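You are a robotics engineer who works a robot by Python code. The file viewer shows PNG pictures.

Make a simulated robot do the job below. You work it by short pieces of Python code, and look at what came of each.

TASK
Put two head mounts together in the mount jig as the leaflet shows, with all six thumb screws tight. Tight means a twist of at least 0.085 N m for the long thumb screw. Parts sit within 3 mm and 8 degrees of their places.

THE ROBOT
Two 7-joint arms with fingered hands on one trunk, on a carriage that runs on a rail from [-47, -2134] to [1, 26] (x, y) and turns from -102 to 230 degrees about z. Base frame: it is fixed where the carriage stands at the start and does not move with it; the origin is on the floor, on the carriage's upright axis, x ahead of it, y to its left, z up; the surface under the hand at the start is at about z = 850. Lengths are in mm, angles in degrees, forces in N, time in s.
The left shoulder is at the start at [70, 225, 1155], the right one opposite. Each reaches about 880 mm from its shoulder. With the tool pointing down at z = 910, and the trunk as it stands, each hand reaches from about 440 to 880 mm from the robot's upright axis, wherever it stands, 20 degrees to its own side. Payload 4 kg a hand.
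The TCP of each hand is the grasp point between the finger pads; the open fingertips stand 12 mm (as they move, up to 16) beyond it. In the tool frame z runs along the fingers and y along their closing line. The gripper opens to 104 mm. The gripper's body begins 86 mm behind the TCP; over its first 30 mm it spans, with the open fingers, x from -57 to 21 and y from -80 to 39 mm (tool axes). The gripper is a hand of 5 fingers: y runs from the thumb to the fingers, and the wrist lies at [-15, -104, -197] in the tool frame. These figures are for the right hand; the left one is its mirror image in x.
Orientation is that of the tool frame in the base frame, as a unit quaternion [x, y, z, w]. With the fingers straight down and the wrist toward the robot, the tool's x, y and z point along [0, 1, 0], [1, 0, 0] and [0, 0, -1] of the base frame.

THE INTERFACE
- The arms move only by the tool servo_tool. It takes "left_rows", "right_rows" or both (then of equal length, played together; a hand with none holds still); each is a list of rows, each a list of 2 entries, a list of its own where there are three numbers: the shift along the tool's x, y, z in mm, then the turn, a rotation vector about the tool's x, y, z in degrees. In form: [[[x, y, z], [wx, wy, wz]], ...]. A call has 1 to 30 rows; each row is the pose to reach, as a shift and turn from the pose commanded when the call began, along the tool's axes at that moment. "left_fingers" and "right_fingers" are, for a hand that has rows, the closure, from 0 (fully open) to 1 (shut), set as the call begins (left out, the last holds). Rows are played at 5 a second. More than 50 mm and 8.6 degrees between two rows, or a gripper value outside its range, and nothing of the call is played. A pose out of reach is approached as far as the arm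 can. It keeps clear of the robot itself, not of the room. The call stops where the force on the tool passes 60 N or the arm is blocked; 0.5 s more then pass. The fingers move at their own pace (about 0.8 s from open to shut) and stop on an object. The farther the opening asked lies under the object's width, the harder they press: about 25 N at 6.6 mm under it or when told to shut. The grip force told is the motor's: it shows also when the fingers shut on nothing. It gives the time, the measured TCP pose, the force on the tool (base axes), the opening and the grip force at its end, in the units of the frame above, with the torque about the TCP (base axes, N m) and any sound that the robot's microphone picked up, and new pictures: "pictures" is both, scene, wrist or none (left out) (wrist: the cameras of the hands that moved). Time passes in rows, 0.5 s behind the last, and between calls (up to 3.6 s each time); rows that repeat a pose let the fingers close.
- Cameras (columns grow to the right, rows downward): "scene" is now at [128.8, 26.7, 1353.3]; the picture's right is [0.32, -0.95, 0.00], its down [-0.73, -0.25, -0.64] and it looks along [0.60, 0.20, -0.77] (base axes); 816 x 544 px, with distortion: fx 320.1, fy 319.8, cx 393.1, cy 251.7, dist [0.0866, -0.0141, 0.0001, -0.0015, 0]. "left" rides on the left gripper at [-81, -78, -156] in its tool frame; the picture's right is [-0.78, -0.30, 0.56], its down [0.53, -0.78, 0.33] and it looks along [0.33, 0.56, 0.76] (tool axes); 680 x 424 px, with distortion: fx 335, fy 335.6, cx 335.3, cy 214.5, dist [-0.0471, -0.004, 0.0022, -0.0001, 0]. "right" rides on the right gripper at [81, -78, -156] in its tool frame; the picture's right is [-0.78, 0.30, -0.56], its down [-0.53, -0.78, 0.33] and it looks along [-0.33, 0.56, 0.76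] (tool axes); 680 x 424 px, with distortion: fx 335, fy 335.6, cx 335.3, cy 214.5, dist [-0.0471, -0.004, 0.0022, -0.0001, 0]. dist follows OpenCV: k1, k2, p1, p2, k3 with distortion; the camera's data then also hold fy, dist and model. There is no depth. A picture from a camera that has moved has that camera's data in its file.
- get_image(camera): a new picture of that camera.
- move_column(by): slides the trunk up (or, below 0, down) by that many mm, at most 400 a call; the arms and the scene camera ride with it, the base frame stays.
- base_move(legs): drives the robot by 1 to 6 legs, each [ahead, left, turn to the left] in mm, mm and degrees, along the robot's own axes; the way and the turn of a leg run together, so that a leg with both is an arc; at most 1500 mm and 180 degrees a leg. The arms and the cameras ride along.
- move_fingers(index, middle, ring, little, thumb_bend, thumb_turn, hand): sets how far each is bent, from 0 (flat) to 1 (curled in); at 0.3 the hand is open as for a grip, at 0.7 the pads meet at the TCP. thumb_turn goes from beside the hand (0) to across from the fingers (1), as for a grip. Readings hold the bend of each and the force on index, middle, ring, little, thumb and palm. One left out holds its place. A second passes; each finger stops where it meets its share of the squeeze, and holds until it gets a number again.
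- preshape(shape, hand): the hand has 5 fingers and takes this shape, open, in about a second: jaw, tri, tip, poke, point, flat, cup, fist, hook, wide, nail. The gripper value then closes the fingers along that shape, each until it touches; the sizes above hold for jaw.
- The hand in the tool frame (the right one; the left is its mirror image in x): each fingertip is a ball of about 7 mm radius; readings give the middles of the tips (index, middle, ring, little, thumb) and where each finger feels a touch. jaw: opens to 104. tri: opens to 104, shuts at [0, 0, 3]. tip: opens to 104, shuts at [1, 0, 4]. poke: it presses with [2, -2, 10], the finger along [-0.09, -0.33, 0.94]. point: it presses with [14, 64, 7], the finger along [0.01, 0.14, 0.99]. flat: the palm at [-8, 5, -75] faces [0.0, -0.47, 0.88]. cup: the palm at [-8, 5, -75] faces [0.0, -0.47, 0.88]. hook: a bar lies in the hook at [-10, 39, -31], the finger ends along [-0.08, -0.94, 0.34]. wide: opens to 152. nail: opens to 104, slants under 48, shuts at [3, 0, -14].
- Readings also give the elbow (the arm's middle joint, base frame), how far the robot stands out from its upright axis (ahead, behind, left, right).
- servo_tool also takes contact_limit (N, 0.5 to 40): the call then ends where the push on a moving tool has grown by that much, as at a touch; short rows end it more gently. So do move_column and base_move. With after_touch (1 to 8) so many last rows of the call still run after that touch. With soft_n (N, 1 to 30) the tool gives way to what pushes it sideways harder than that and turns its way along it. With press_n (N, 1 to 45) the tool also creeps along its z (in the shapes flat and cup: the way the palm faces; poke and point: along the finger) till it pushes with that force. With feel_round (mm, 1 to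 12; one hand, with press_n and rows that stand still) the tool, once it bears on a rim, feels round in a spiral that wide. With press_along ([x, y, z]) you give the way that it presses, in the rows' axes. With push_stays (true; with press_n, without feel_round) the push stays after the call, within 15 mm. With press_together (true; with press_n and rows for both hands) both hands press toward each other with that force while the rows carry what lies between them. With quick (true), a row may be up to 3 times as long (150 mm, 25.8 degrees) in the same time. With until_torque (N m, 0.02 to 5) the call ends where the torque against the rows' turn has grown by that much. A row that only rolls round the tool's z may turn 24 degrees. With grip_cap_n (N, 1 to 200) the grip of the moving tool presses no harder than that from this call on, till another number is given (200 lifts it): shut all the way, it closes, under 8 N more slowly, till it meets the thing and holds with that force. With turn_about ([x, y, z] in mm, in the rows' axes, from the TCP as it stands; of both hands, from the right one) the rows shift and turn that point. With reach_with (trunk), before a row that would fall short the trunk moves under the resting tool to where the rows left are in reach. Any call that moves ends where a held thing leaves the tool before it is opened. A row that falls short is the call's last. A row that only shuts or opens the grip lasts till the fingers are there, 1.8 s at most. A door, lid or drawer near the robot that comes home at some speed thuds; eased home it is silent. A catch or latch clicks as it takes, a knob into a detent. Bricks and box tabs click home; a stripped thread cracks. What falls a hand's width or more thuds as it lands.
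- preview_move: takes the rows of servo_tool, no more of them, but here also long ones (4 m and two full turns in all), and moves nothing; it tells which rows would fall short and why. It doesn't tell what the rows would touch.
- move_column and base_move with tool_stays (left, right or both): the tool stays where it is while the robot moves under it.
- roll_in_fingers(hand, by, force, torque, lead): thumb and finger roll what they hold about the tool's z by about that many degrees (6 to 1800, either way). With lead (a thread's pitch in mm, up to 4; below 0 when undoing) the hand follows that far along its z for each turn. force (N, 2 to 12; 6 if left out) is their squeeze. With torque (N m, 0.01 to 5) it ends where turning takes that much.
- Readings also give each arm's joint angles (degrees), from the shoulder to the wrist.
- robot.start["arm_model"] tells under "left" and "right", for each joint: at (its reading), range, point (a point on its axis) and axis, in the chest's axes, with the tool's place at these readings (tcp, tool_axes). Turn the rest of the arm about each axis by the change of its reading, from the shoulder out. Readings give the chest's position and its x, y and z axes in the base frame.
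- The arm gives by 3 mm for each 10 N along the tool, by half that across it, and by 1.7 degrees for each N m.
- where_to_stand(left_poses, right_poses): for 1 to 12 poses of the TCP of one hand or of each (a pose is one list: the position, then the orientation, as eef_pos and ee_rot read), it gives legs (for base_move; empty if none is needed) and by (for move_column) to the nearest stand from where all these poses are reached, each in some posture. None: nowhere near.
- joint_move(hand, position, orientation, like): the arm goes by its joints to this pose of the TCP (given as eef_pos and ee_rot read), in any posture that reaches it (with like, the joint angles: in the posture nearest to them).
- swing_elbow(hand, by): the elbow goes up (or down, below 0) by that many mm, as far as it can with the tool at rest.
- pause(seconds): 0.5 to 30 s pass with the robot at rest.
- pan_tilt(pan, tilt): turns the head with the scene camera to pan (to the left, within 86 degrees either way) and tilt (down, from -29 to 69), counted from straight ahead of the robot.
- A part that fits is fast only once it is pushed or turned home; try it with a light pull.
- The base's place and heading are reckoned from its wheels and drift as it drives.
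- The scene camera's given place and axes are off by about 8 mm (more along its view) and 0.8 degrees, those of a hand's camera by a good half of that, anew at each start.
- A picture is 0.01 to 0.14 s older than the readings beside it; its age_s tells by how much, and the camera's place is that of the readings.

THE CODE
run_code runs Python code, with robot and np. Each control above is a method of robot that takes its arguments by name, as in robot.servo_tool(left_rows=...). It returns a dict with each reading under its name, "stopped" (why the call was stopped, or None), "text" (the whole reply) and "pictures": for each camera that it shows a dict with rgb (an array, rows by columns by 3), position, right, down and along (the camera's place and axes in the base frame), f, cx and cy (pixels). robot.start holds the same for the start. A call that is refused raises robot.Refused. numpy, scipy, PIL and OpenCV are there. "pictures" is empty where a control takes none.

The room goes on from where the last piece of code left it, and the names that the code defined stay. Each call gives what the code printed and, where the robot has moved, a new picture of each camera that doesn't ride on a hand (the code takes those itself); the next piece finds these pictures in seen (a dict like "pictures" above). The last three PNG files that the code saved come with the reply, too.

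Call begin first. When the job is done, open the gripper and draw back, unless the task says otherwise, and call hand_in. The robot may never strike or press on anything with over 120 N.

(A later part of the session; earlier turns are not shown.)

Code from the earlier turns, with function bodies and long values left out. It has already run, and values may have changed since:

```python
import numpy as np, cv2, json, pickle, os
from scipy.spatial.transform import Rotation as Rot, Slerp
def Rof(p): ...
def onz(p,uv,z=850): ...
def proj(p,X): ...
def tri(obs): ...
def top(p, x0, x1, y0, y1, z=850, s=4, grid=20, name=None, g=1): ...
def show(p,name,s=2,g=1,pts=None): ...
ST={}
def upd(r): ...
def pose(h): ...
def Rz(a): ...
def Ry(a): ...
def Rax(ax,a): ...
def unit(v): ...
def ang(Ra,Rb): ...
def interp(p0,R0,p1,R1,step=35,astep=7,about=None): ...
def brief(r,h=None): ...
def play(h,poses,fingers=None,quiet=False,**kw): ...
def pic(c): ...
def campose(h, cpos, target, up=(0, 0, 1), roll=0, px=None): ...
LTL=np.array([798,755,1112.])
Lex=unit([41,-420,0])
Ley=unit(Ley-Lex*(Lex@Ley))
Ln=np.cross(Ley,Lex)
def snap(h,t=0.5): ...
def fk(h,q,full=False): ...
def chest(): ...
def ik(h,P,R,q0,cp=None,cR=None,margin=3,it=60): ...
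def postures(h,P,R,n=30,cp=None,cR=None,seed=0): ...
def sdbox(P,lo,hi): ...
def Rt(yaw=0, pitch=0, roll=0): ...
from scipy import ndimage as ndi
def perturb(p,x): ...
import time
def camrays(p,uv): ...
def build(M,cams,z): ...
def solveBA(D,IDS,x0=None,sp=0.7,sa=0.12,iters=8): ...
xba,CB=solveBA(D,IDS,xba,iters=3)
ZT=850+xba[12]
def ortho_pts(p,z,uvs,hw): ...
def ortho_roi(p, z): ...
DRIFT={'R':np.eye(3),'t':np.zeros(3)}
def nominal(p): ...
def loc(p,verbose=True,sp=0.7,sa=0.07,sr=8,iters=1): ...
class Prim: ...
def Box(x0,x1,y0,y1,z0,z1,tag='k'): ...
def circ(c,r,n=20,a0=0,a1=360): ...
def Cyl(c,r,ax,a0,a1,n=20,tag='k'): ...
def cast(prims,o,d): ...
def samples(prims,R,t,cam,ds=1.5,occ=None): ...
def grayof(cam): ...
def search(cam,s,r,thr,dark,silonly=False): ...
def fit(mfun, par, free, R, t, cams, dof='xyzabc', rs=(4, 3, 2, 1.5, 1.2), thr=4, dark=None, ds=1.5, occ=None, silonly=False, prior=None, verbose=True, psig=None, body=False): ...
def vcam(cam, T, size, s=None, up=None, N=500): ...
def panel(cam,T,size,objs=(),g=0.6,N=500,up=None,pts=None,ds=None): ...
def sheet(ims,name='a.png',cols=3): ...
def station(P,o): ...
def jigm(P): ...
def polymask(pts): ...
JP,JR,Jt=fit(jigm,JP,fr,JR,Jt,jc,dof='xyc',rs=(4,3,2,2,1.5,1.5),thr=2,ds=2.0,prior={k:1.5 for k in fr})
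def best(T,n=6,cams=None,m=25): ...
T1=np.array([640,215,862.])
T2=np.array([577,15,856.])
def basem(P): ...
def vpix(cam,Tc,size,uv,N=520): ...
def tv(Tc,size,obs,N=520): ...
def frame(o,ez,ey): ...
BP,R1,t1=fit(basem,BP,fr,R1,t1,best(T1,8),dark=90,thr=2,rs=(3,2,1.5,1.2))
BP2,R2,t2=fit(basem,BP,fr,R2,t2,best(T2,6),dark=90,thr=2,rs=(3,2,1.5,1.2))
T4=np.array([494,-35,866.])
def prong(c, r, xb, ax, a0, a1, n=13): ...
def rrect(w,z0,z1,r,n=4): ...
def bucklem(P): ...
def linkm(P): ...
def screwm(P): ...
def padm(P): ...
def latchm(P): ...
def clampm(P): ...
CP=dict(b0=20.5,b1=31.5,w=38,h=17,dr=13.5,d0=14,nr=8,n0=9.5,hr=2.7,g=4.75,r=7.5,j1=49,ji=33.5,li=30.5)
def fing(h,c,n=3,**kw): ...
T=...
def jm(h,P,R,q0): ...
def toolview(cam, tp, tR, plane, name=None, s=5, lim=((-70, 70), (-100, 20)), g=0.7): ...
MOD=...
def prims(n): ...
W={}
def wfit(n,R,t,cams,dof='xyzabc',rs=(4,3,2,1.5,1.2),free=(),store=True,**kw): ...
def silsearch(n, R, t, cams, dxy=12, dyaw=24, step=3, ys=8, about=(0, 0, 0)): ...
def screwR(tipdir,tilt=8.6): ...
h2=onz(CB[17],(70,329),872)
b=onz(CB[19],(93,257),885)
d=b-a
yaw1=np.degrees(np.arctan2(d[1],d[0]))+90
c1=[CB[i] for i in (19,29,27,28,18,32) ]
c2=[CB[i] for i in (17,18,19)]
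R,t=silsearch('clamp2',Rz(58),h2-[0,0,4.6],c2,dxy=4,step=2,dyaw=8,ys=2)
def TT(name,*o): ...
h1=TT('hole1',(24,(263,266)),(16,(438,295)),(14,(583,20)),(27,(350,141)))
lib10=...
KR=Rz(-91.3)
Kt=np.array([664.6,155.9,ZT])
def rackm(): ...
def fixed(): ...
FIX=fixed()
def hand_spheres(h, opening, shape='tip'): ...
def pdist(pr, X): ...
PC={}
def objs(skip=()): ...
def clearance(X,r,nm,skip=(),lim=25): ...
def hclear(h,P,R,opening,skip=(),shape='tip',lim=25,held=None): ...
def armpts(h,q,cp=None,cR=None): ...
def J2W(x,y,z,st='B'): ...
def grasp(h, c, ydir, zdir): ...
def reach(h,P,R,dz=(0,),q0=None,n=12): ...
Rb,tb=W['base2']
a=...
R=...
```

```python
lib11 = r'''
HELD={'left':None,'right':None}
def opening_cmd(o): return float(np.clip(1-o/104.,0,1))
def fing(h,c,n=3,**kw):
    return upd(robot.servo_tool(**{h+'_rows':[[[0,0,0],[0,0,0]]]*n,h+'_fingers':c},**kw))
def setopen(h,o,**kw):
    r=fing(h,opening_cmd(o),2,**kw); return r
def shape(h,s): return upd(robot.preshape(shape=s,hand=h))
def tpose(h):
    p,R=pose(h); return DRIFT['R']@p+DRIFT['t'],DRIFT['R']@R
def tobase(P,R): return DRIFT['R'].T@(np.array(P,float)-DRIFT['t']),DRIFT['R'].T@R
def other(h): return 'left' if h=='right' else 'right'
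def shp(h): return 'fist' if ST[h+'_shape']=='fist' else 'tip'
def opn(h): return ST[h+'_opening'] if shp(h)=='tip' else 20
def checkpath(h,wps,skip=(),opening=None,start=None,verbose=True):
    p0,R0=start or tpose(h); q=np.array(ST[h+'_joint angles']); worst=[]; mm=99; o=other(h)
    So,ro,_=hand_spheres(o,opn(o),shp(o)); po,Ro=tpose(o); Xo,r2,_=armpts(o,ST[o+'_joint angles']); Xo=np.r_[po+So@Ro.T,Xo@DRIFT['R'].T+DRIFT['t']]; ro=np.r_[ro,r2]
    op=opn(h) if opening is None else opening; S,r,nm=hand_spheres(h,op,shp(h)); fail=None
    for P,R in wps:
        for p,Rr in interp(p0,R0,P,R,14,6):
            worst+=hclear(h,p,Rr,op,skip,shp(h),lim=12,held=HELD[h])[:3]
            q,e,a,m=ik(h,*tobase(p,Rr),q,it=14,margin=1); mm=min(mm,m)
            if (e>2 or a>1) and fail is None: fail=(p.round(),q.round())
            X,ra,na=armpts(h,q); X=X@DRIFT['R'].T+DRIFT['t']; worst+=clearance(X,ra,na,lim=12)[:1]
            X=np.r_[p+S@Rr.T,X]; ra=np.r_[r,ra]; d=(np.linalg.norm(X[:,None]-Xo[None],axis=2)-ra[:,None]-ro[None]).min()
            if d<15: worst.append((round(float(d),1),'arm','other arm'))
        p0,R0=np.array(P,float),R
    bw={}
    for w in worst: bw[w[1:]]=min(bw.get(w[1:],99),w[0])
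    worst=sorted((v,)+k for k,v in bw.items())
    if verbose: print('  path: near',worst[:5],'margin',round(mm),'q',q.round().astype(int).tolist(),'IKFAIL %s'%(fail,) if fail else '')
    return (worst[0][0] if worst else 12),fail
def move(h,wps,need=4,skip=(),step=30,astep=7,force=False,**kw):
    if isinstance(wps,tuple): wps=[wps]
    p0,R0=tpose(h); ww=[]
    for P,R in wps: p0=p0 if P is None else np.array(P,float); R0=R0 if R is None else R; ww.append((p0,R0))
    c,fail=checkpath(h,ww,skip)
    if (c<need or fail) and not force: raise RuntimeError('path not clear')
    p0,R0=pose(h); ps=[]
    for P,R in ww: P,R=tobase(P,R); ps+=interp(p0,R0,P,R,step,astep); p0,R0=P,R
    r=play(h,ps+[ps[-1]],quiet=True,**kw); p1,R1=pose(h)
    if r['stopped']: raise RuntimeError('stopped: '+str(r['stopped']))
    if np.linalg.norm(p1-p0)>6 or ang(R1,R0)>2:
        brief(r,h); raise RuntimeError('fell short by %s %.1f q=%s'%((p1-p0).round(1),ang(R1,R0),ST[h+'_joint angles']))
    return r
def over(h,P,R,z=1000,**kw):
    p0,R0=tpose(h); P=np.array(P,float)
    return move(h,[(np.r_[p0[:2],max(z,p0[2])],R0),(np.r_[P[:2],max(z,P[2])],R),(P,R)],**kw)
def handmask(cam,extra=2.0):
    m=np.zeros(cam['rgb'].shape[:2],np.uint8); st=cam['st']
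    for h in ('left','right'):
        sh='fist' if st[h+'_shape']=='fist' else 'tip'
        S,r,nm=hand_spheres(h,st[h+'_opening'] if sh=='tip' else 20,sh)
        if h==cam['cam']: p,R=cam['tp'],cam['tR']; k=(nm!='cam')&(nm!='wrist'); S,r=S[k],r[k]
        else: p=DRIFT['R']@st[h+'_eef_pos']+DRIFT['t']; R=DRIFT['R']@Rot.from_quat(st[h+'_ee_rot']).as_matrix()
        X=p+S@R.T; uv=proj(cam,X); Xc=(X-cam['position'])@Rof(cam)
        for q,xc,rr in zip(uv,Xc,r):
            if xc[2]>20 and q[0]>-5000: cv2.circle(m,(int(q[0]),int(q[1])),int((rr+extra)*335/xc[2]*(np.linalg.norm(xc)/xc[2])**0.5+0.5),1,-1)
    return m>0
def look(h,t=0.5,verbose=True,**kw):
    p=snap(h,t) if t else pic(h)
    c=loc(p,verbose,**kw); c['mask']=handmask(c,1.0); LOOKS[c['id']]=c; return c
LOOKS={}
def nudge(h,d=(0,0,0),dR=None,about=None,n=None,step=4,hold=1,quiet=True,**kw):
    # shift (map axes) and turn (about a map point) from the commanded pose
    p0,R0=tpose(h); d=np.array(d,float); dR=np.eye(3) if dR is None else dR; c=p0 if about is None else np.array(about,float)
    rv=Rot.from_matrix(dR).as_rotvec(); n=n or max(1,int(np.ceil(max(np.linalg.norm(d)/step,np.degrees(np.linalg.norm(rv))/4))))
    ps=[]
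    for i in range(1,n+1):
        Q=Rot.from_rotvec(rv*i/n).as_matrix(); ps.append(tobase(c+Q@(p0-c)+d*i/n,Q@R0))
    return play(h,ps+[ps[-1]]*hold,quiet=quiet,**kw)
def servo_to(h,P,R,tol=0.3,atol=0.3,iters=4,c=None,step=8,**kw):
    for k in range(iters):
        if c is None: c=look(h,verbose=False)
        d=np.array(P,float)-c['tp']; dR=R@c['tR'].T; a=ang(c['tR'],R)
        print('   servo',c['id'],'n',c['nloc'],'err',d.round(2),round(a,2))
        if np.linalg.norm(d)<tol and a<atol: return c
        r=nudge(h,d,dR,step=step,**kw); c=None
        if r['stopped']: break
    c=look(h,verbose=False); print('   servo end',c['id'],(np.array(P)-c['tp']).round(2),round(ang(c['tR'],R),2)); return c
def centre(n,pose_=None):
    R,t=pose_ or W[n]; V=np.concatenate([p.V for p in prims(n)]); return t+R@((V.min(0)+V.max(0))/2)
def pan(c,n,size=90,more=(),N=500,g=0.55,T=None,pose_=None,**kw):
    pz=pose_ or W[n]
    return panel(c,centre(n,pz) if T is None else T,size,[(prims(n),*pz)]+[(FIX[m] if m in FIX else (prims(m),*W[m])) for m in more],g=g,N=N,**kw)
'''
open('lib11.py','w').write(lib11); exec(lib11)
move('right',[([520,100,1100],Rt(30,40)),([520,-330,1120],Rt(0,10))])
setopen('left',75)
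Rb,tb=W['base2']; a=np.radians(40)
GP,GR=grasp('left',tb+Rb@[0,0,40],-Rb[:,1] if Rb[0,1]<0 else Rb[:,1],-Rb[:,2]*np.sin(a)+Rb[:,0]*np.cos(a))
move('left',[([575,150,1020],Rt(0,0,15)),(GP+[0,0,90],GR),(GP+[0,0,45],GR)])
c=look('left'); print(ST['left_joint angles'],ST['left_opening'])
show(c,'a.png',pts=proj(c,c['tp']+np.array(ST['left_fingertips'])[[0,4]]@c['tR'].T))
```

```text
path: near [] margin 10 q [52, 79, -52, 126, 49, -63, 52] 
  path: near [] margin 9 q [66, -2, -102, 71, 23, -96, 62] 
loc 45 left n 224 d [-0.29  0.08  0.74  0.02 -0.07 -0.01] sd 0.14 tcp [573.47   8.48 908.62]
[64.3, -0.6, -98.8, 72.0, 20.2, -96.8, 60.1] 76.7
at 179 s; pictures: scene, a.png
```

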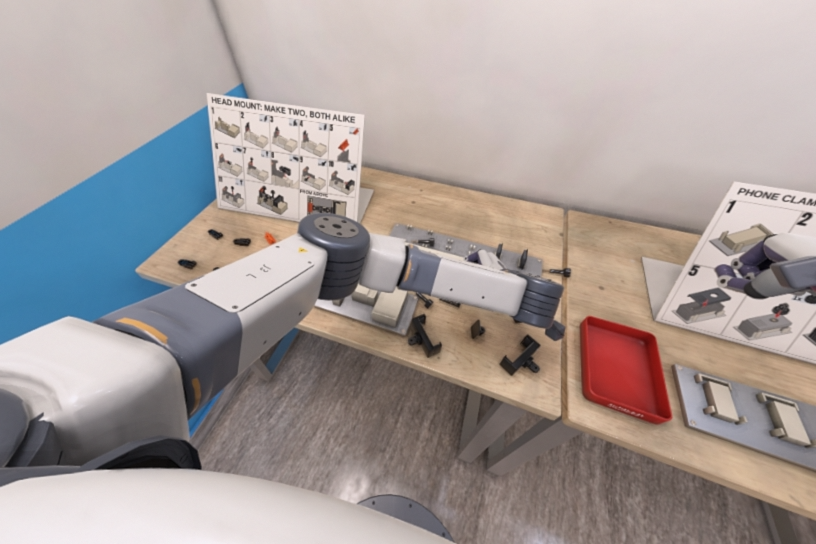

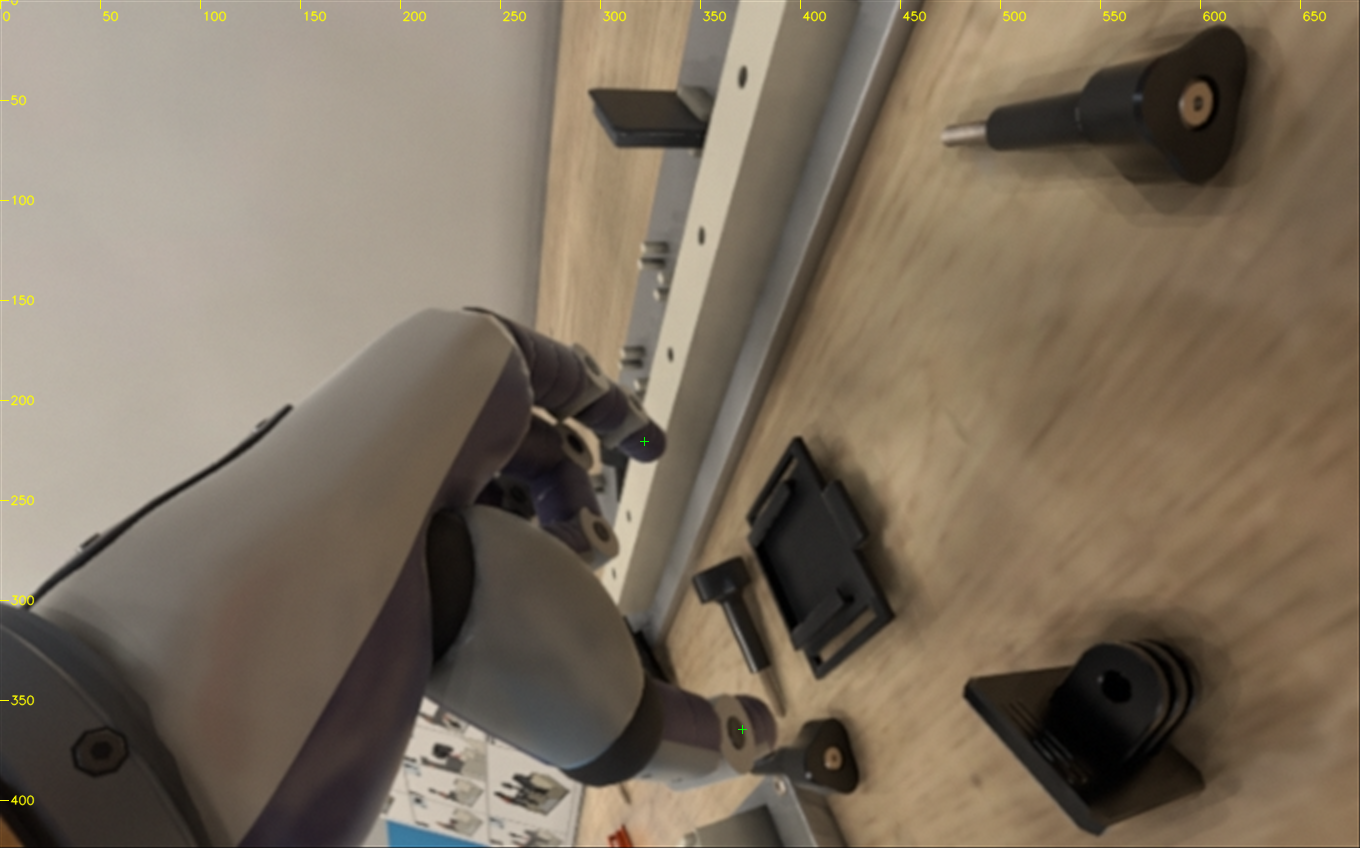

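```python
def ballprims(c,r):
    return [Cyl((c[0],c[1]),r*np.cos(a),2,c[2]+r*np.sin(a)-0.01,c[2]+r*np.sin(a)+0.01,12) for a in np.radians([-60,-30,0,30,60])]
def drawballs(im,vc,X,r=7,col=(255,255,0)):
    for x,rr in zip(X,np.broadcast_to(r,len(X))):
        q=proj(vc,x); d=np.linalg.norm(x-vc['position']); cv2.circle(im,(int(q[0]*4),int(q[1]*4)),int(4*vc['f']*rr/d),col,1,cv2.LINE_AA,2)
    return im
def tipsw(c,h=None):
    h=h or c['cam']; return c['tp']+np.array(c['st'][h+'_fingertips'])[[0,4]]@c['tR'].T
wfit('base2',*W['base2'],best(T2,5)+[c],rs=(2,1.5,1.2),free=['t','rx'])
wfit('buckle2',*W['buckle2'],best(T4,5)+[c],rs=(2,1.5,1.2)); wfit('screw2',*W['screw2'],[CB[17],CB[18],CB[20],c],rs=(2,1.5,1.2))
Rb,tb=W['base2']
GP,GR=grasp('left',tb+Rb@[0,0,40]+[0,0,0.3],-Rb[:,1] if Rb[0,1]<0 else Rb[:,1],-Rb[:,2]*np.sin(a)+Rb[:,0]*np.cos(a))
c=servo_to('left',GP+[0,0,20],GR,c=c)
for d in ([0.3,0,0],[-0.3,0,0],[0,0.3,0],[0,0,-0.3],[0,0,0]):
    nudge('left',d); c2=look('left',verbose=False); print(d,(c2['tp']-c['tp']).round(2),round(ang(c['tR'],c2['tR']),2)); c=c2
im=pan(c,'base2',110,N=700); drawballs(im,panel.vc,tipsw(c),[7,7.5]); im2=pan(c,'buckle2',60,N=700); sheet([im,im2],'a.png',2)
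```

```text
base2 fit n=3672 good=0.29 rms=0.20 t=[578.83  48.73 858.95] eul=[ 39.2  89.5 -58.3] sd=[0.08 0.05 0.13 0.19 0.12 0.11]
   t=1.39(0.11) rx=6.66(0.19)
buckle2 fit n=622 good=0.31 rms=0.21 t=[495.9  -50.2  863.37] eul=[  0.4  15.4 -75.7] sd=[0.08 0.06 0.09 0.22 0.32 0.28]
screw2 fit n=539 good=0.58 rms=0.20 t=[ 588.83 -109.58  855.49] eul=[-34.9 -81.   62.4] sd=[0.13 0.07 0.17 1.83 0.97 0.27]
   servo 45 n 224 err [  0.16  -1.43 -26.69] 1.5
   servo 46 n 200 err [-0.28  1.25 -1.25] 0.28
   servo 47 n 205 err [ 0.04  0.16 -0.21] 0.29
[0.3, 0, 0] [ 0.01  0.03 -1.03] 0.08
[-0.3, 0, 0] [ 0.03 -0.01  0.04] 0.01
[0, 0.3, 0] [-0.34  0.94  0.03] 0.03
[0, 0, -0.3] [0.01 0.02 0.02] 0.01
[0, 0, 0] [-0.  0. -0.] 0.01
at 187 s; pictures: scene, a.png
```

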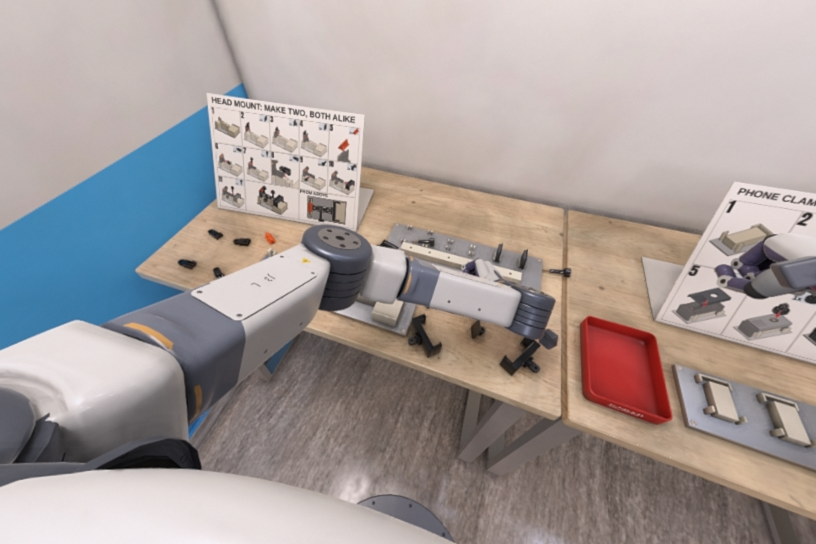

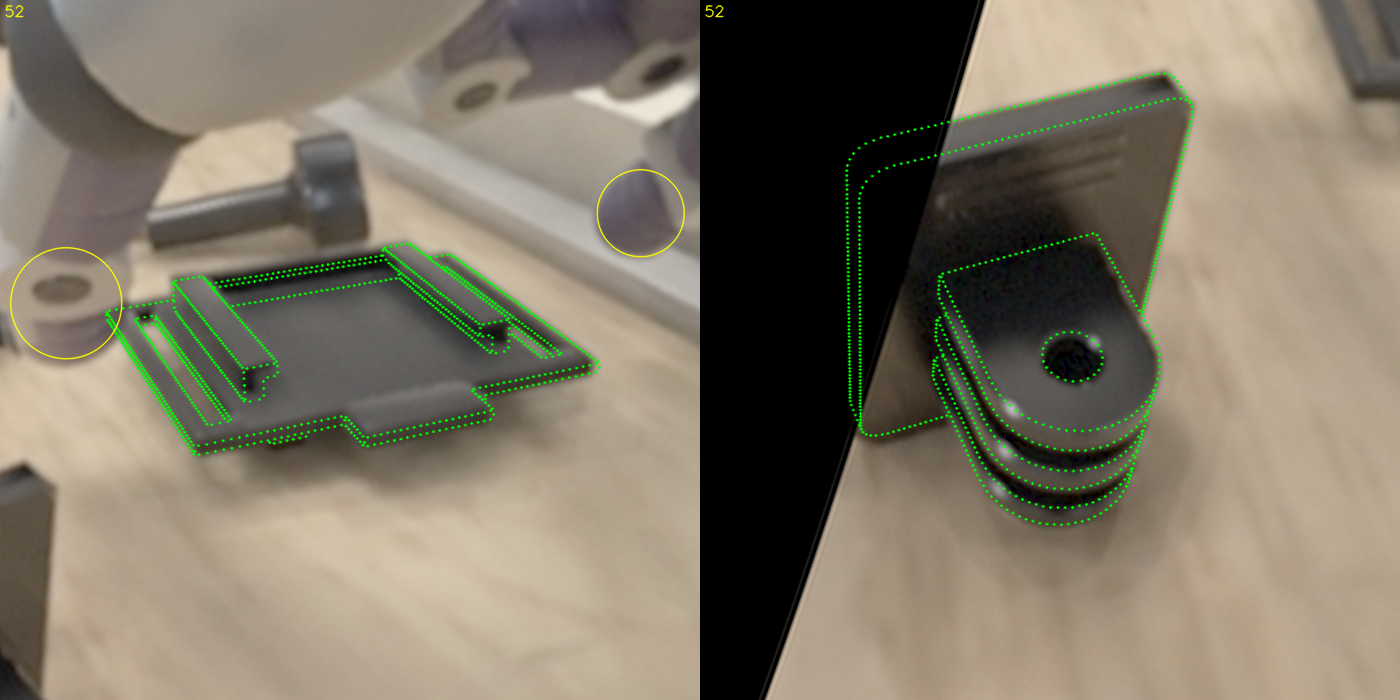

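```python
BP.update(t=3,rx=7.5,Rx=6.5,Bx=5.5,R0=4,B1=6)
r=nudge('left',GP+[0,0,4]-c['tp'],step=4,contact_limit=4,quiet=False)
c=look('left')
c=servo_to('left',GP,GR,tol=0.7,c=c,contact_limit=3)
r=fing('left',1.0,10,grip_cap_n=7); brief(r,'left'); print(r['left_fingertips']); print(r['text'][:1200])
c=look('left')
im=pan(c,'base2',110,N=700); drawballs(im,panel.vc,tipsw(c),[7,7.5]); sheet([im],'a.png',1)
```

```text
t=188.5 stop=None | left p=[573.0, 6.4, 864.9] F=[-0.4, 0.2, 0.1] T=[0.02, -0.01, -0.01] open=76.7 grip=0.0 ff=[0.1, 0.0, 0.0, 0.0, 0.0, 0.1]
   left joints allow a turn about the tool's z of: [110.0, -30.0]
loc 53 left n 190 d [-0.57  0.49  0.65 -0.05 -0.06  0.04] sd 0.13 tcp [573.48   7.05 865.85]
   servo 53 n 190 err [ 0.15 -0.   -3.92] 0.24
   servo 54 n 194 err [-1.38  0.54  0.24] 0.46
   servo 55 n 183 err [ 0.8  -0.19 -0.09] 0.23
   servo 56 n 193 err [-0.16  0.18  0.01] 0.28
t=195.7 stop=None | left p=[574.1, 6.0, 861.4] F=[0.2, -0.4, 0.3] T=[-0.06, 0.01, -0.02] open=59.5 grip=7.0 ff=[6.4, 0.0, 0.0, 0.1, 6.9, 0.0]
   left joints allow a turn about the tool's z of: [110.0, -30.0]
[[-0.3, 36.2, 4.4], [9.4, -3.0, -58.0], [25.4, -4.8, -64.7], [37.2, -6.1, -70.8], [0.0, -38.5, 3.3]]
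time: 195.7
left_eef_pos: [574.1, 6.0, 861.4]
left_ee_rot: [0.707, 0.622, 0.255, -0.22]
left_wrist_force: [0.2, -0.4, 0.3]
left_mean force: [0.03, 0.3, 0.17]
left_wrist_torque: [-0.06, 0.01, -0.02]
left_opening: 59.5
left_grip_force: 7.0
left_shape: tip
left_bend: [0.47, 1.0, 1.0, 1.0, 0.46, 1.0]
left_finger forces: [6.4, 0.0, 0.0, 0.1, 6.9, 0.0]
left_fingertips: [[-0.3, 36.2, 4.4], [9.4, -3.0, -58.0], [25.4, -4.8, -64.7], [37.2, -6.1, -70.8], [0.0, -38.5, 3.3]]
left_touch: [[-0.5, 30.4, 4.5], -, -, -, [0.3, -32.9, 3.3]]
left_joint angles: [56.2, -1.7, -94.9, 65.8, 10.2, -92.1, 58.9]
left_elbow: [348.6, 195.8, 1121.9]
right_eef_pos: [522.3, -327.2, 1118.1]
right_ee_rot: [0.703, 0.706, 0.065, 0.06]
right_wrist_force: [-0.5, 0.7, 0.4]
right_mean force: [-0.04, -0.09, 0.07]
right_wrist_torque: [-0.02, -0.01, 0.07]
right_opening: 0.1
right_grip_force: 0.1
right_shape: fist
right_bend: [1.0, 1.0, 1.0, 1.0, 0.86, 0.85]
right_finger forces: [0.0, 0.0, 0.0, 0.0, 0.0, 0.1]
right_fingertips: [[5.5, -6.4, -57.1], [-9.7, -7.2, -58.6], [-24.7, -9.7, -62.9], [-37.5, -10.2, -66.4], [18.8, 17.8, -18.9]]
right_joint angles: [63.8, 79.6, -65.1, 125.8, 49.4, -59.9, 54.5]
right_elbow: [144.8, -556.7, 
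loc 57 left n 184 d [-0.28 -0.09  1.38 -0.04 -0.03  0.01] sd 0.13 tcp [573.75   6.77 862.25]
at 196 s; pictures: scene, a.png
```

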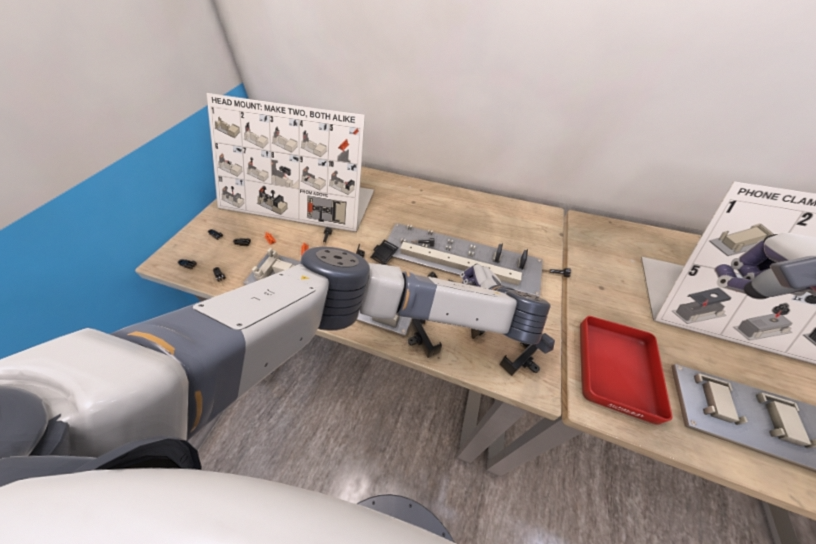

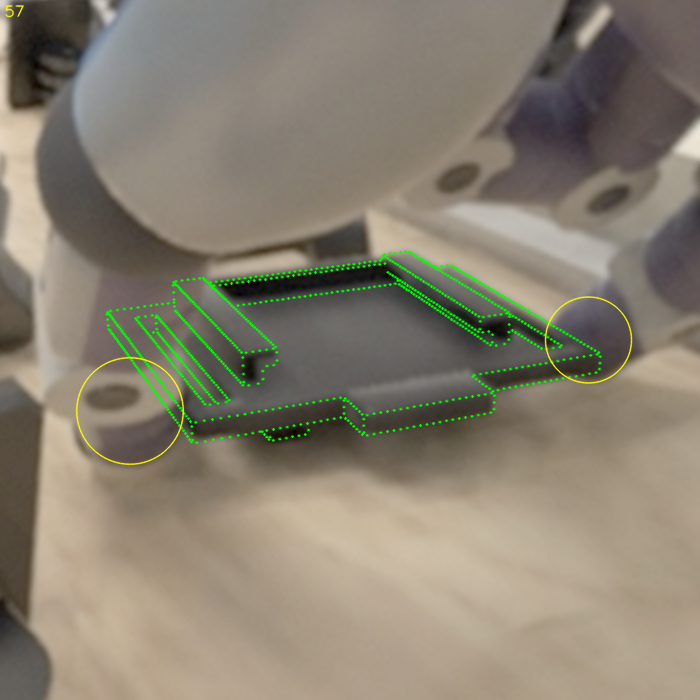

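```python
lib12 = r'''
def hold(h,n,c):
    R,t=W[n]; HELD[h]=(n,c['tR'].T@R,c['tR'].T@(t-c['tp']))
def heldpose(h,c=None):
    n,Rh,th=HELD[h]; p,R=(c['tp'],c['tR']) if c is not None else tpose(h); return R@Rh,p+R@th
def pivotsearch(h,views,rng=(-60,60),step=4):
    n,Rh,th=HELD[h]; pr=prims(n); c0=np.array([0,0,3.3]); out=[]; k=n.rstrip('0123456789')
    for a in np.arange(rng[0],rng[1]+.1,step):
        Q=Ry(a); R2,t2=Q@Rh,c0+Q@(th-c0); sc=[]
        for c,Rv,tv in views:
            s=samples(pr,Rv@R2,Rv@t2+tv,c,2.0); m=s['sil']&(s['tag']!='m')&~c['mask'][s['uv'][:,1].astype(int),s['uv'][:,0].astype(int)]
            g=grayof(c); g=np.minimum(g[...,2] if k=='latch' else g.mean(2),130); uv=s['uv'][m]; nn=s['n'][m]
            sc+=list(ndi.map_coordinates(g,(uv+3*nn).T[::-1],order=1,mode='nearest')-ndi.map_coordinates(g,(uv-3*nn).T[::-1],order=1,mode='nearest'))
        out.append((np.sum(sc)/(len(sc)+20),a,R2,t2))
    b=max(out,key=lambda o:o[0]); print('pivot',b[1],round(b[0],1)); HELD[h]=(n,b[2],b[3])
def hfit(h,views,rs=(3,2,1.5,1.2),pivot=None,psig=(1.5,0.7,1.5,2,8,2),free=(),**kw):
    # views: own pictures, or (other picture, own picture taken at the same time)
    n,Rh,th=HELD[h]; vs=[(v,v['tR'],v['tp']) if isinstance(v,dict) else (v[0],v[1]['tR'],v[1]['tp']) for v in views]
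    if pivot: pivotsearch(h,vs,pivot)
    n,R0,t0=HELD[h]; k=n.rstrip('0123456789'); f,P=MOD[k]
    # fit about the pinch point
    o=R0.T@(np.array([0,0,3.3])-t0)
    def f2(Q):
        L=f(Q); return [Prim(p.poly-o[p.o],p.ax,p.V[0,p.ax]-o[p.ax],p.V[p.n,p.ax]-o[p.ax],p.tag) for p in L]
    kw.setdefault('dark',None if k=='latch' else 110 if k=='pad' else 90); kw.setdefault('silonly',True); kw.setdefault('thr',4)
    Q,R,t=fit(f2,P,list(free),R0,np.array([0,0,3.3]),vs,rs=rs,psig=list(psig),verbose=False,**kw); P.update(Q); t=t-R@o
    HELD[h]=(n,R,t); W[n]=(vs[-1][1]@R,vs[-1][2]+vs[-1][1]@t)
    print('hfit',n,'good %.2f'%fit.score,'pinch in part',(R.T@([0,0,3.3]-t)).round(2),'change rot',Rot.from_matrix(R@Rh.T).as_rotvec(degrees=True).round(1),'pos',((t+R@o)-(th+Rh@o)).round(2),'sd',fit.sd[:6].round(2),{k:round(P[k],2) for k in free})
def toolfor(h,R,t):
    n,Rh,th=HELD[h]; Rt_=R@Rh.T; return t-Rt_@th,Rt_
def injig(R,t,st):
    return JR.T@(t-J2W(0,0,0,st)),Rot.from_matrix(JR.T@R).as_rotvec(degrees=True)
'''
open('lib12.py','w').write(lib12); exec(lib12)
hold('left','base2',c)
nudge('left',[0,0,45],step=6,quiet=False)
c=look('left'); hfit('left',[c],pivot=(-90,90))
sheet([pan(c,'base2',110,N=700)],'a.png',1)
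```

```text
t=198.2 stop=None | left p=[575.0, 7.0, 905.0] F=[0.1, -0.5, 0.2] T=[-0.01, -0.03, -0.02] open=59.5 grip=6.7 ff=[6.6, 0.0, 0.0, 0.0, 6.6, 0.1]
   left joints allow a turn about the tool's z of: [120.0, -40.0]
loc 58 left n 249 d [ 0.52  1.55  0.37 -0.09  0.   -0.09] sd 0.13 tcp [574.92   6.73 906.34]
pivot -6.0 51.5
hfit base2 good 0.11 pinch in part [-0.57  0.71 40.54] change rot [ 0.4 -3.1 -0.3] pos [ 0.21 -0.26  0.3 ] sd [0.44 0.45 0.91 0.43 0.29 0.5 ] {}
at 199 s; pictures: scene, a.png
```

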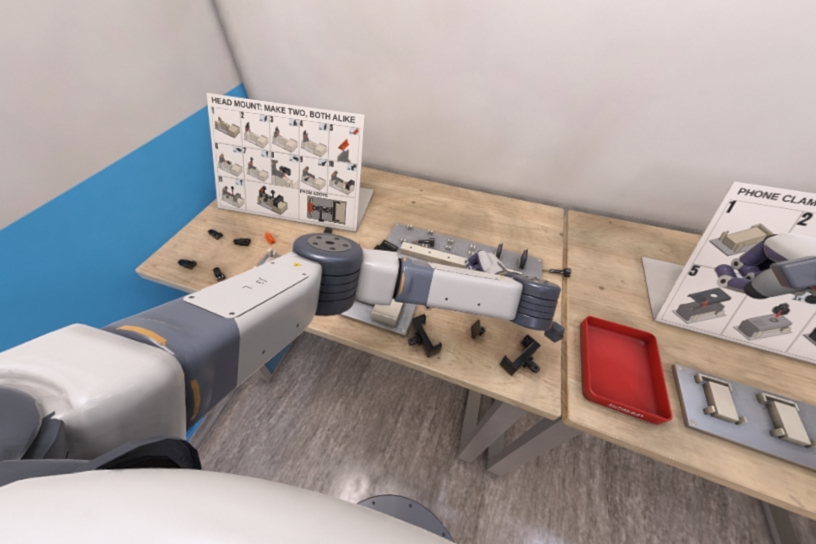

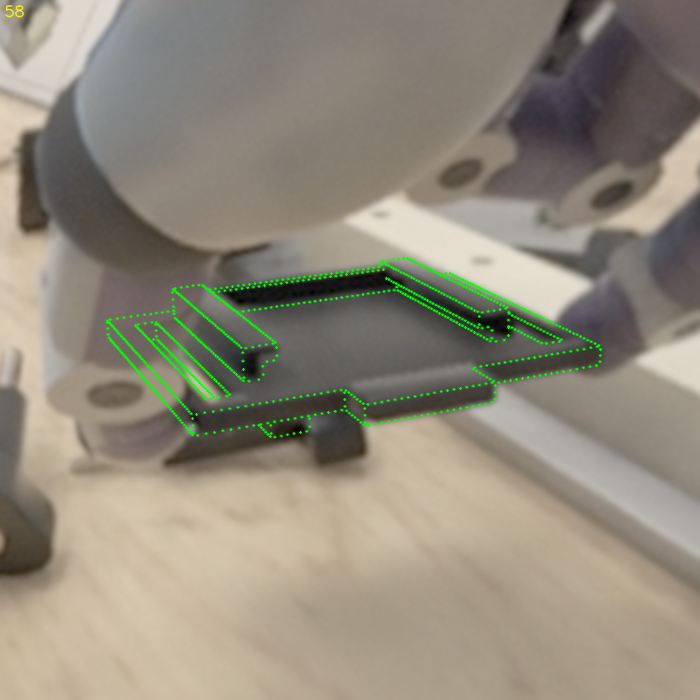

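```python
lib13 = r'''
def plan_obs(h,T,az,el,dist,n=160,seed=0,tol=(14,10,25),oth=None,need=15,keep=5,verbose=True):
    # camera looks along azimuth az, el below the horizontal, from dist; oth: further poses (P,R) of the other hand to keep clear of
    rng=np.random.default_rng(seed); T=np.array(T,float); o=other(h); q0=np.array(ST[h+'_joint angles'])
    So,ro,_=hand_spheres(o,opn(o),shp(o)); Xo=[];r2=[]; qo=np.array(ST[o+'_joint angles'])
    for po,Ro in [tpose(o)]+list(oth or []):
        q=ik(o,*tobase(po,Ro),qo,it=20)[0]; X,ra,_=armpts(o,q); Xo+=[po+So@Ro.T,X@DRIFT['R'].T+DRIFT['t']]; r2+=[ro,ra]
    Xo=np.concatenate(Xo); r2=np.concatenate(r2); S,r,nm=hand_spheres(h,opn(h),shp(h)); out=[]
    for k in range(n):
        u=rng.uniform(-1,1,3); A,E,D=az+u[0]*tol[0],el+u[1]*tol[1],dist+u[2]*tol[2]
        v=np.array([np.cos(np.radians(A))*np.cos(np.radians(E)),np.sin(np.radians(A))*np.cos(np.radians(E)),-np.sin(np.radians(E))])
        px=(rng.uniform(440,590),rng.uniform(90,330)) if rng.uniform()<0.75 else (rng.uniform(250,450),rng.uniform(70,110))
        if h=='right': px=(672-px[0],px[1])
        P,R=campose(h,T-v*D,T,roll=rng.uniform(-110,110),px=px,up=(0,0,1) if E<80 else (1,0,0))
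        X=P+S@R.T; d=(np.linalg.norm(X[:,None]-Xo[None],axis=2)-r[:,None]-r2[None]).min()
        if d<need+10: continue
        q,e,a,m=ik(h,*tobase(P,R),q0,it=25)
        if e>1 or a>0.5 or m<7 or q[5]>-8 or q[1]>84: continue
        if clearance(X,r,nm,lim=need): continue
        X,ra,na=armpts(h,q); X=X@DRIFT['R'].T+DRIFT['t']
        if clearance(X,ra,na,lim=need) or (np.linalg.norm(X[:,None]-Xo[None],axis=2)-ra[:,None]-r2[None]).min()<need+10: continue
        if X[7:,0].min()<40 and abs(X[7:,1]).min()<230: continue
        cost=np.abs(q-q0).max()/60+(u[0]**2+u[1]**2)*0.5+u[2]*0.4+6/m+max(0,25+q[5])/15
        out.append((cost,P,R,q,m,(round(A),round(E),round(D)),np.round(px),round(d)))
    out.sort(key=lambda o:o[0])
    if verbose:
        for o_ in out[:2]: print('  obs',round(o_[0],2),o_[1].round(),o_[3].round().astype(int).tolist(),round(o_[4]),o_[5:],'of',len(out))
    return out[:keep]
def observe(h,T,az,el,dist,**kw):
    for o in plan_obs(h,T,az,el,dist,**kw):
        P,R=o[1],o[2]; p0,R0=tpose(h)
        for wps in ([(P,R)],[(p0+[0,0,50],R0),(P+[0,0,50],R),(P,R)],[(p0+[0,0,110],R0),(P+[0,0,110],R),(P,R)]):
            c,fail=checkpath(h,wps,verbose=False)
            if c>=8 and not fail:
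                move(h,wps); return look(h)
    raise RuntimeError('no view found')
'''
open('lib13.py','w').write(lib13); exec(lib13)
PP,PR=toolfor('left',JR,J2W(0.5,0,35.5,'B'))
p0,R0=tpose('left')
move('left',[(p0+[0,30,70],R0),([540,200,1010],Rt(0,0,-10)),(PP+[0,0,60],PR),(PP+[0,0,32],PR)],step=25,astep=6)
cl=look('left'); hfit('left',[cl],pivot=(-20,20)); print(ST['left_joint angles'],injig(*W['base2'],'B'))
t0=time.time(); o=plan_obs('right',J2W(0,0,75),25,25,200,oth=[(PP,PR)]); print(time.time()-t0)
sheet([pan(cl,'base2',130,more=['jig'],N=700)],'a.png',1)
```

```text
path: near [(10.3, 'held', 'jig')] margin 11 q [19, 73, -48, 103, 119, -19, 0] 
loc 59 left n 522 d [ 0.76 -0.45 -0.52 -0.05 -0.24 -0.06] sd 0.14 tcp [490.65 270.91 960.83]
pivot 0.0 64.0
hfit base2 good 0.13 pinch in part [-0.5   0.79 40.68] change rot [ 1.1  2.6 -0.5] pos [ 0.15 -0.08  0.03] sd [0.44 0.41 0.88 0.47 0.34 0.38] {}
[24.0, 74.6, -53.7, 103.5, 122.2, -17.5, -2.2] (array([ 0.35, -1.95, 67.39]), array([-1.04,  2.97, -0.56]))
  obs 1.51 [506. 177. 921.] [47, 5, -89, 91, -14, -61, 65] 28 ((31, 26, 197), array([230., 129.]), 58) of 54
  obs 1.64 [ 532.  209. 1010.] [57, -1, -98, 91, -24, -63, 34] 22 ((33, 22, 187), array([161., 126.]), 46) of 54
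7.367701530456543
at 204 s; pictures: scene, a.png
```

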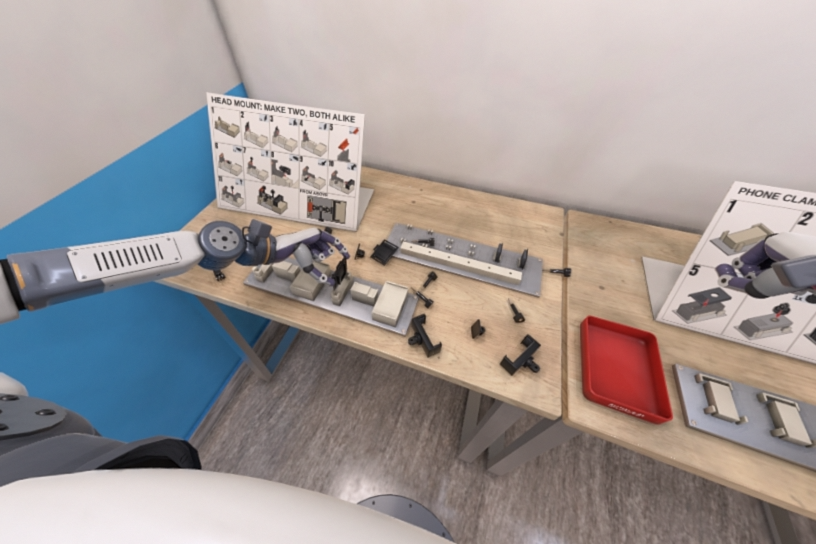

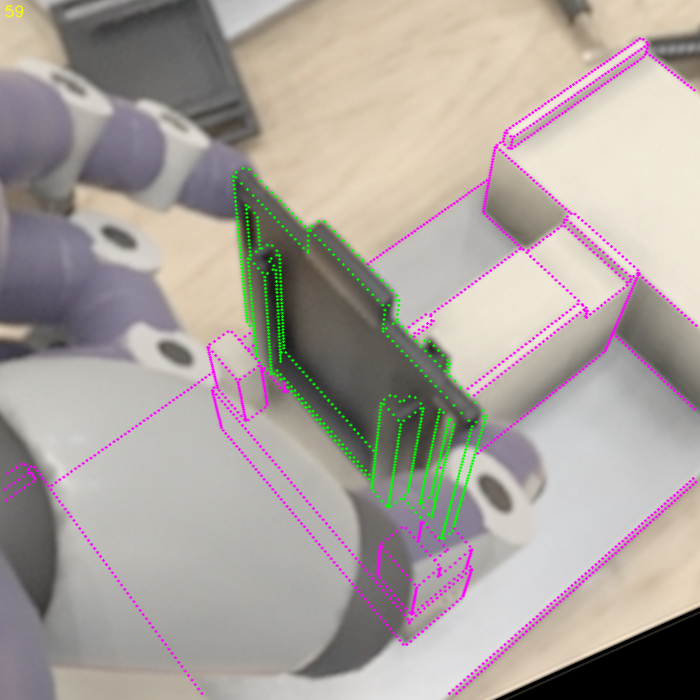

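```python
cr=observe('right',J2W(0,0,75),35,25,190,oth=[(PP,PR)])
cl=look('left',t=0); hfit('left',[cl,(cr,cl)]); print(injig(*W['base2'],'B'))
sheet([pan(cr,'base2',100,more=['jig'],N=760),panel(cr,centre('base2'),100,g=0.45,N=760)],'a.png',2)
```

```text
obs 1.47 [529. 187. 917.] [49, 6, -87, 86, -8, -46, 58] 29 ((41, 26, 187), array([230., 129.]), 46) of 44
  obs 1.57 [ 549.  224. 1007.] [58, 2, -96, 88, -24, -47, 33] 25 ((43, 22, 177), array([161., 126.]), 33) of 44
  path: near [] margin 14 q [40, 5, -77, 86, -9, -45, 45] 
loc 60 right n 70 d [-0.07  0.68 -1.5  -0.05  0.04 -0.01] sd 0.27 tcp [531.39 182.76 915.75]
loc 61 left n 360 d [ 0.59 -0.45 -0.51 -0.04 -0.22 -0.06] sd 0.17 tcp [490.68 270.94 960.88]
hfit base2 good 0.13 pinch in part [-0.29  0.98 40.05] change rot [-1.4  0.4  1. ] pos [-0.35 -0.19 -0.56] sd [0.09 0.13 0.09 0.18 0.2  0.22] {}
(array([-0.11, -0.92, 68.07]), array([ 0.65,  3.35, -0.19]))
at 209 s; pictures: scene, a.png
```

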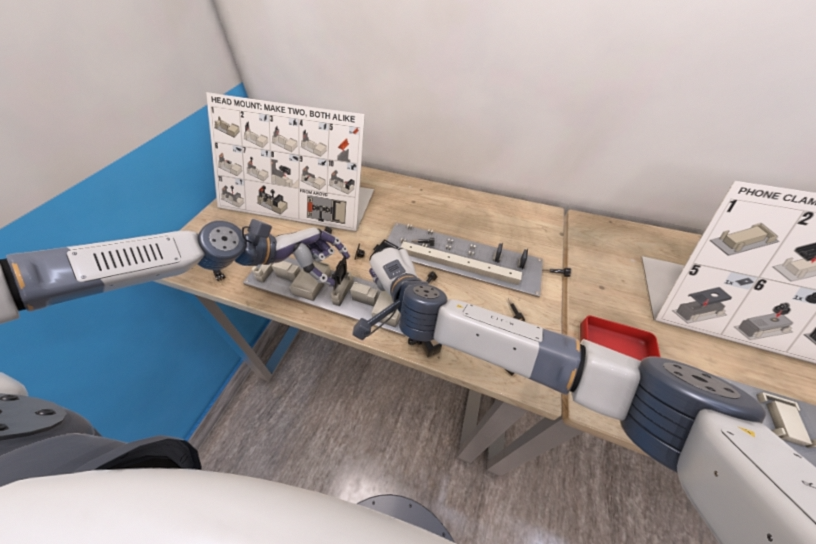

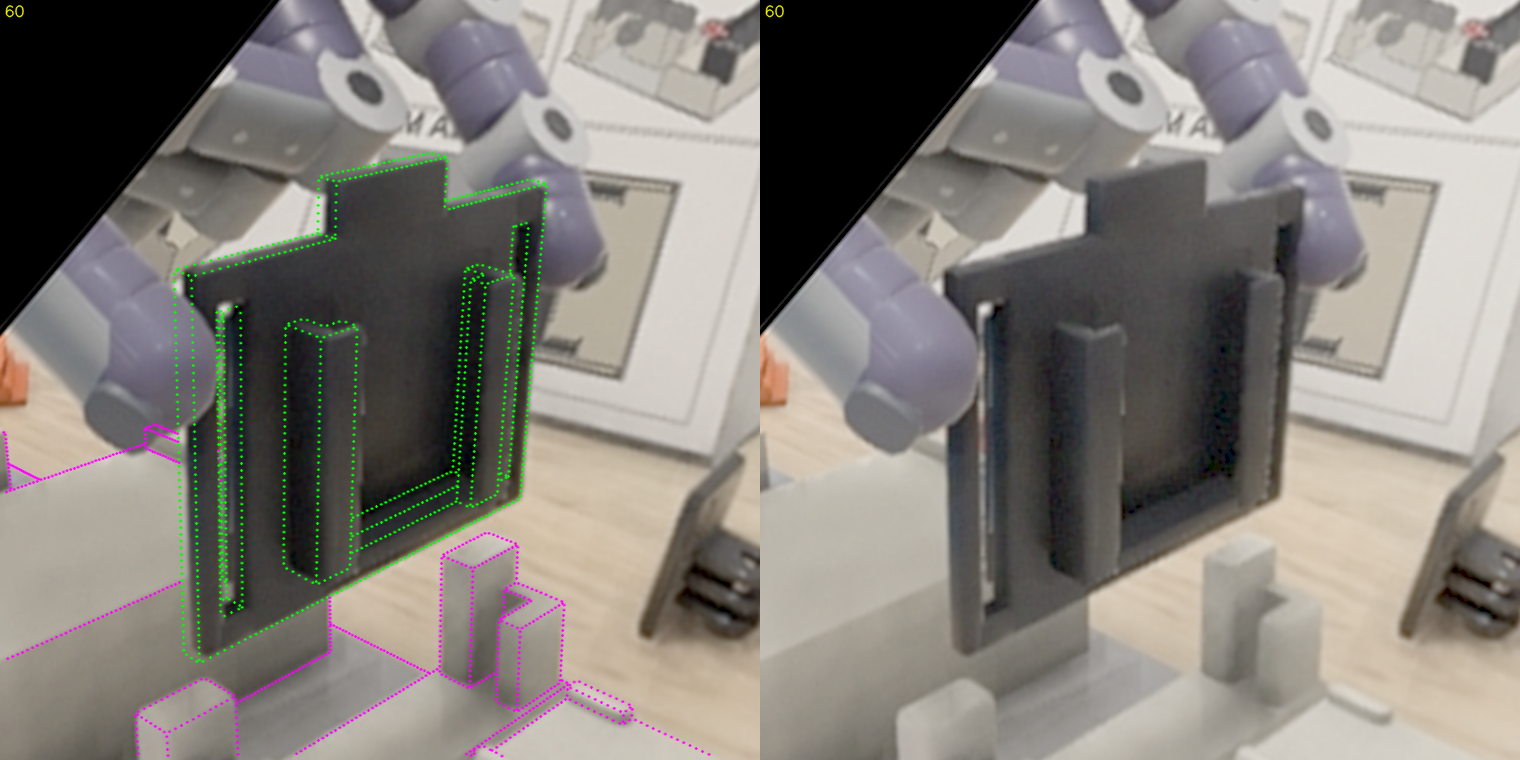

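```python
src=open('lib8.py').read()
src=src.replace("S.append(np.c_[np.full(m,off+i),np.full(m,off+j),tt,np.full(m,k)])","S.append(np.c_[np.full(m,off+i),np.full(m,off+j),tt,np.full(m,k),np.tile(np.r_[N[a],N[b],float(fr[a]!=fr[b] and pr.tag!='hole')],(m,1))])")
src=src.replace("    Xw=X@R.T+t\n","""    na,nb=S[:,4:7],S[:,7:10]; bis=na+nb; sg=np.sign((sd*bis).sum(1))[:,None]; rf=np.array([FIL.get(x,0.) for x in tags[kk]])
    X=X-sd*sg*(rf*S[:,10]*np.maximum(0,((sd*sg)*bis).sum(1)/(1+(na*nb).sum(1)+1e-6)-1))[:,None]
    Xw=X@R.T+t
""")
src=src.replace("    if 'gray' not in cam: cam['gray']=cv2.GaussianBlur(cam['rgb'].astype(np.float32),(0,0),0.5)","    if 'gray' not in cam: cam['gray']=cv2.GaussianBlur(cam['rgb'].astype(np.float32),(0,0),0.5)")
src=src.replace("    w=np.where(sc.max(1)>0","    if dark is not None: off=off+BIAS[cam.get('cam','left')]*isd\n    w=np.where(sc.max(1)>0")
src="FIL={'k':0.8,'j':0.8,'o':0.6,'f':1.0,'p':0.5}\nBIAS={'left':0.1,'right':0.1,'scene':0.1}\n"+src
open('lib8b.py','w').write(src); exec(src)
R_,t_=W['base1']; cs=best(T1,8); R2_,t2_=R2@Rz(180),np.array([578.8,48.6,859.]); cs2=best(T2,5)+[LOOKS[45],LOOKS[52]]
for fl in (0,0.6,1.0,1.3):
  for b in (0,0.2):
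    FIL['k']=fl; BIAS.update(left=b,right=b); print('fillet',fl,'bias',b)
    fit(basem,BP,['t','W','H','TH','tw'],R_,t_,cs,rs=(2,1.2,1),dark=90,silonly=True)
    fit(basem,BP,['t','W','H','TH','tw'],R2_,t2_,cs2,rs=(2,1.2,1),dark=90,silonly=True)
```

```text
fillet 0 bias 0
fit n=4544 good=0.38 rms=0.15 t=[630.55 197.35 865.68] eul=[-99.8  74.6 -29.2] sd=[0.06 0.04 0.11 0.2  0.16 0.11]
   t=1.46(0.15) W=31.84(0.04) H=49.62(0.10) TH=56.54(0.12) tw=9.76(0.12)
fit n=4255 good=0.28 rms=0.16 t=[578.49  48.44 859.51] eul=[106.6  89.6   9.3] sd=[0.07 0.07 0.11 0.18 0.12 0.1 ]
   t=1.79(0.12) W=31.73(0.07) H=49.48(0.10) TH=56.52(0.12) tw=9.92(0.15)
fillet 0 bias 0.2
fit n=4491 good=0.38 rms=0.14 t=[630.5  197.3  865.72] eul=[-100.7   74.4  -30.1] sd=[0.06 0.04 0.1  0.2  0.16 0.1 ]
   t=2.06(0.14) W=31.90(0.04) H=49.79(0.09) TH=56.72(0.11) tw=9.85(0.12)
fit n=4198 good=0.30 rms=0.16 t=[578.53  48.51 859.52] eul=[136.9  89.6  39.7] sd=[0.07 0.07 0.11 0.17 0.12 0.1 ]
   t=2.19(0.12) W=31.83(0.06) H=49.69(0.11) TH=56.72(0.12) tw=9.98(0.15)
fillet 0.6 bias 0
fit n=4493 good=0.38 rms=0.14 t=[630.53 197.35 865.69] eul=[-100.    74.5  -29.4] sd=[0.06 0.04 0.11 0.2  0.16 0.11]
   t=2.36(0.14) W=31.85(0.04) H=49.64(0.10) TH=56.56(0.11) tw=9.77(0.11)
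fit n=4133 good=0.30 rms=0.16 t=[578.52  48.47 859.52] eul=[141.8  89.6  44.5] sd=[0.07 0.07 0.11 0.17 0.12 0.1 ]
   t=2.63(0.12) W=31.80(0.06) H=49.53(0.10) TH=56.57(0.11) tw=9.93(0.14)
fillet 0.6 bias 0.2
fit n=4529 good=0.38 rms=0.13 t=[630.49 197.3  865.75] eul=[-100.8   74.4  -30.3] sd=[0.06 0.04 0.1  0.2  0.16 0.1 ]
   t=2.99(0.14) W=31.90(0.04) H=49.78(0.09) TH=56.71(0.11) tw=9.82(0.11)
fit n=4079 good=0.30 rms=0.15 t=[578.53  48.55 859.49] eul=[141.2  89.7  43.9] sd=[0.07 0.07 0.11 0.16 0.12 0.1 ]
   t=3.01(0.12) W=31.85(0.06) H=49.72(0.10) TH=56.77(0.11) tw=9.98(0.14)
fillet 1.0 bias 0
fit n=4522 good=0.38 rms=0.14 t=[630.51 197.34 865.72] eul=[-100.2   74.4  -29.6] sd=[0.06 0.04 0.11 0.21 0.16 0.11]
   t=2.99(0.14) W=31.84(0.04) H=49.64(0.09) TH=56.55(0.11) tw=9.74(0.11)
fit n=4128 good=0.30 rms=0.15 t=[578.53  48.51 859.48] eul=[142.2  89.6  44.9] sd=[0.07 0.07 0.11 0.17 0.12 0.1 ]
   t=3.12(0.12) W=31.82(0.06) H=49.57(0.10) TH=56.62(0.11) tw=9.95(0.13)
fillet 1.0 bias 0.2
fit n=4541 good=0.38 rms=0.13 t=[630.49 197.3  865.75] eul=[-100.9   74.4  -30.4] sd=[0.06 0.04 0.11 0.19 0.16 0.1 ]
   t=3.62(0.14) W=31.90(0.04) H=49.78(0.09) TH=56.71(0.10) tw=9.82(0.11)
fit n=4089 good=0.29 rms=0.14 t=[578.57  48.59 859.39] eul=[124.7  89.8  27.4] sd=[0.07 0.06 0.11 0.16 0.12 0.1 ]
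   t=3.53(0.12) W=31.87(0.06) H=49.77(0.10) TH=56.81(0.11) tw=10.00(0.13)
fillet 1.3 bias 0
fit n=4545 good=0.38 rms=0.14 t=[630.52 197.34 865.71] eul=[-100.3   74.4  -29.7] sd=[0.06 0.04 0.11 0.2  0.16 0.11]
   t=3.47(0.14) W=31.84(0.04) H=49.64(0.09) TH=56.57(0.11) tw=9.75(0.11)
fit n=4091 good=0.29 rms=0.14 t=[578.57  48.55 859.4 ] eul=[136.3  89.7  39.1] sd=[0.07 0.07 0.11 0.17 0.12 0.1 ]
   t=3.48(0.12) W=31.84(0.06) H=49.62(0.10) TH=56.67(0.11) tw=9.98(0.13)
fillet 1.3 bias 0.2
fit n=4537 good=0.38 rms=0.13 t=[630.49 197.29 865.76] eul=[-101.    74.4  -30.5] sd=[0.06 0.04 0.11 0.19 0.16 0.1 ]
   t=4.06(0.14) W=31.91(0.04) H=49.79(0.09) TH=56.74(0.10) tw=9.84(0.11)
fit n=4021 good=0.28 rms=0.13 t=[578.59  48.64 859.3 ] eul=[ 87.2  89.9 -10.1] sd=[0.07 0.06 0.11 0.17 0.12 0.1 ]
   t=3.91(0.12) W=31.90(0.06) H=49.82(0.10) TH=56.87(0.11) tw=10.03(0.13)
at 209 s; pictures: none, as the robot has not moved
```

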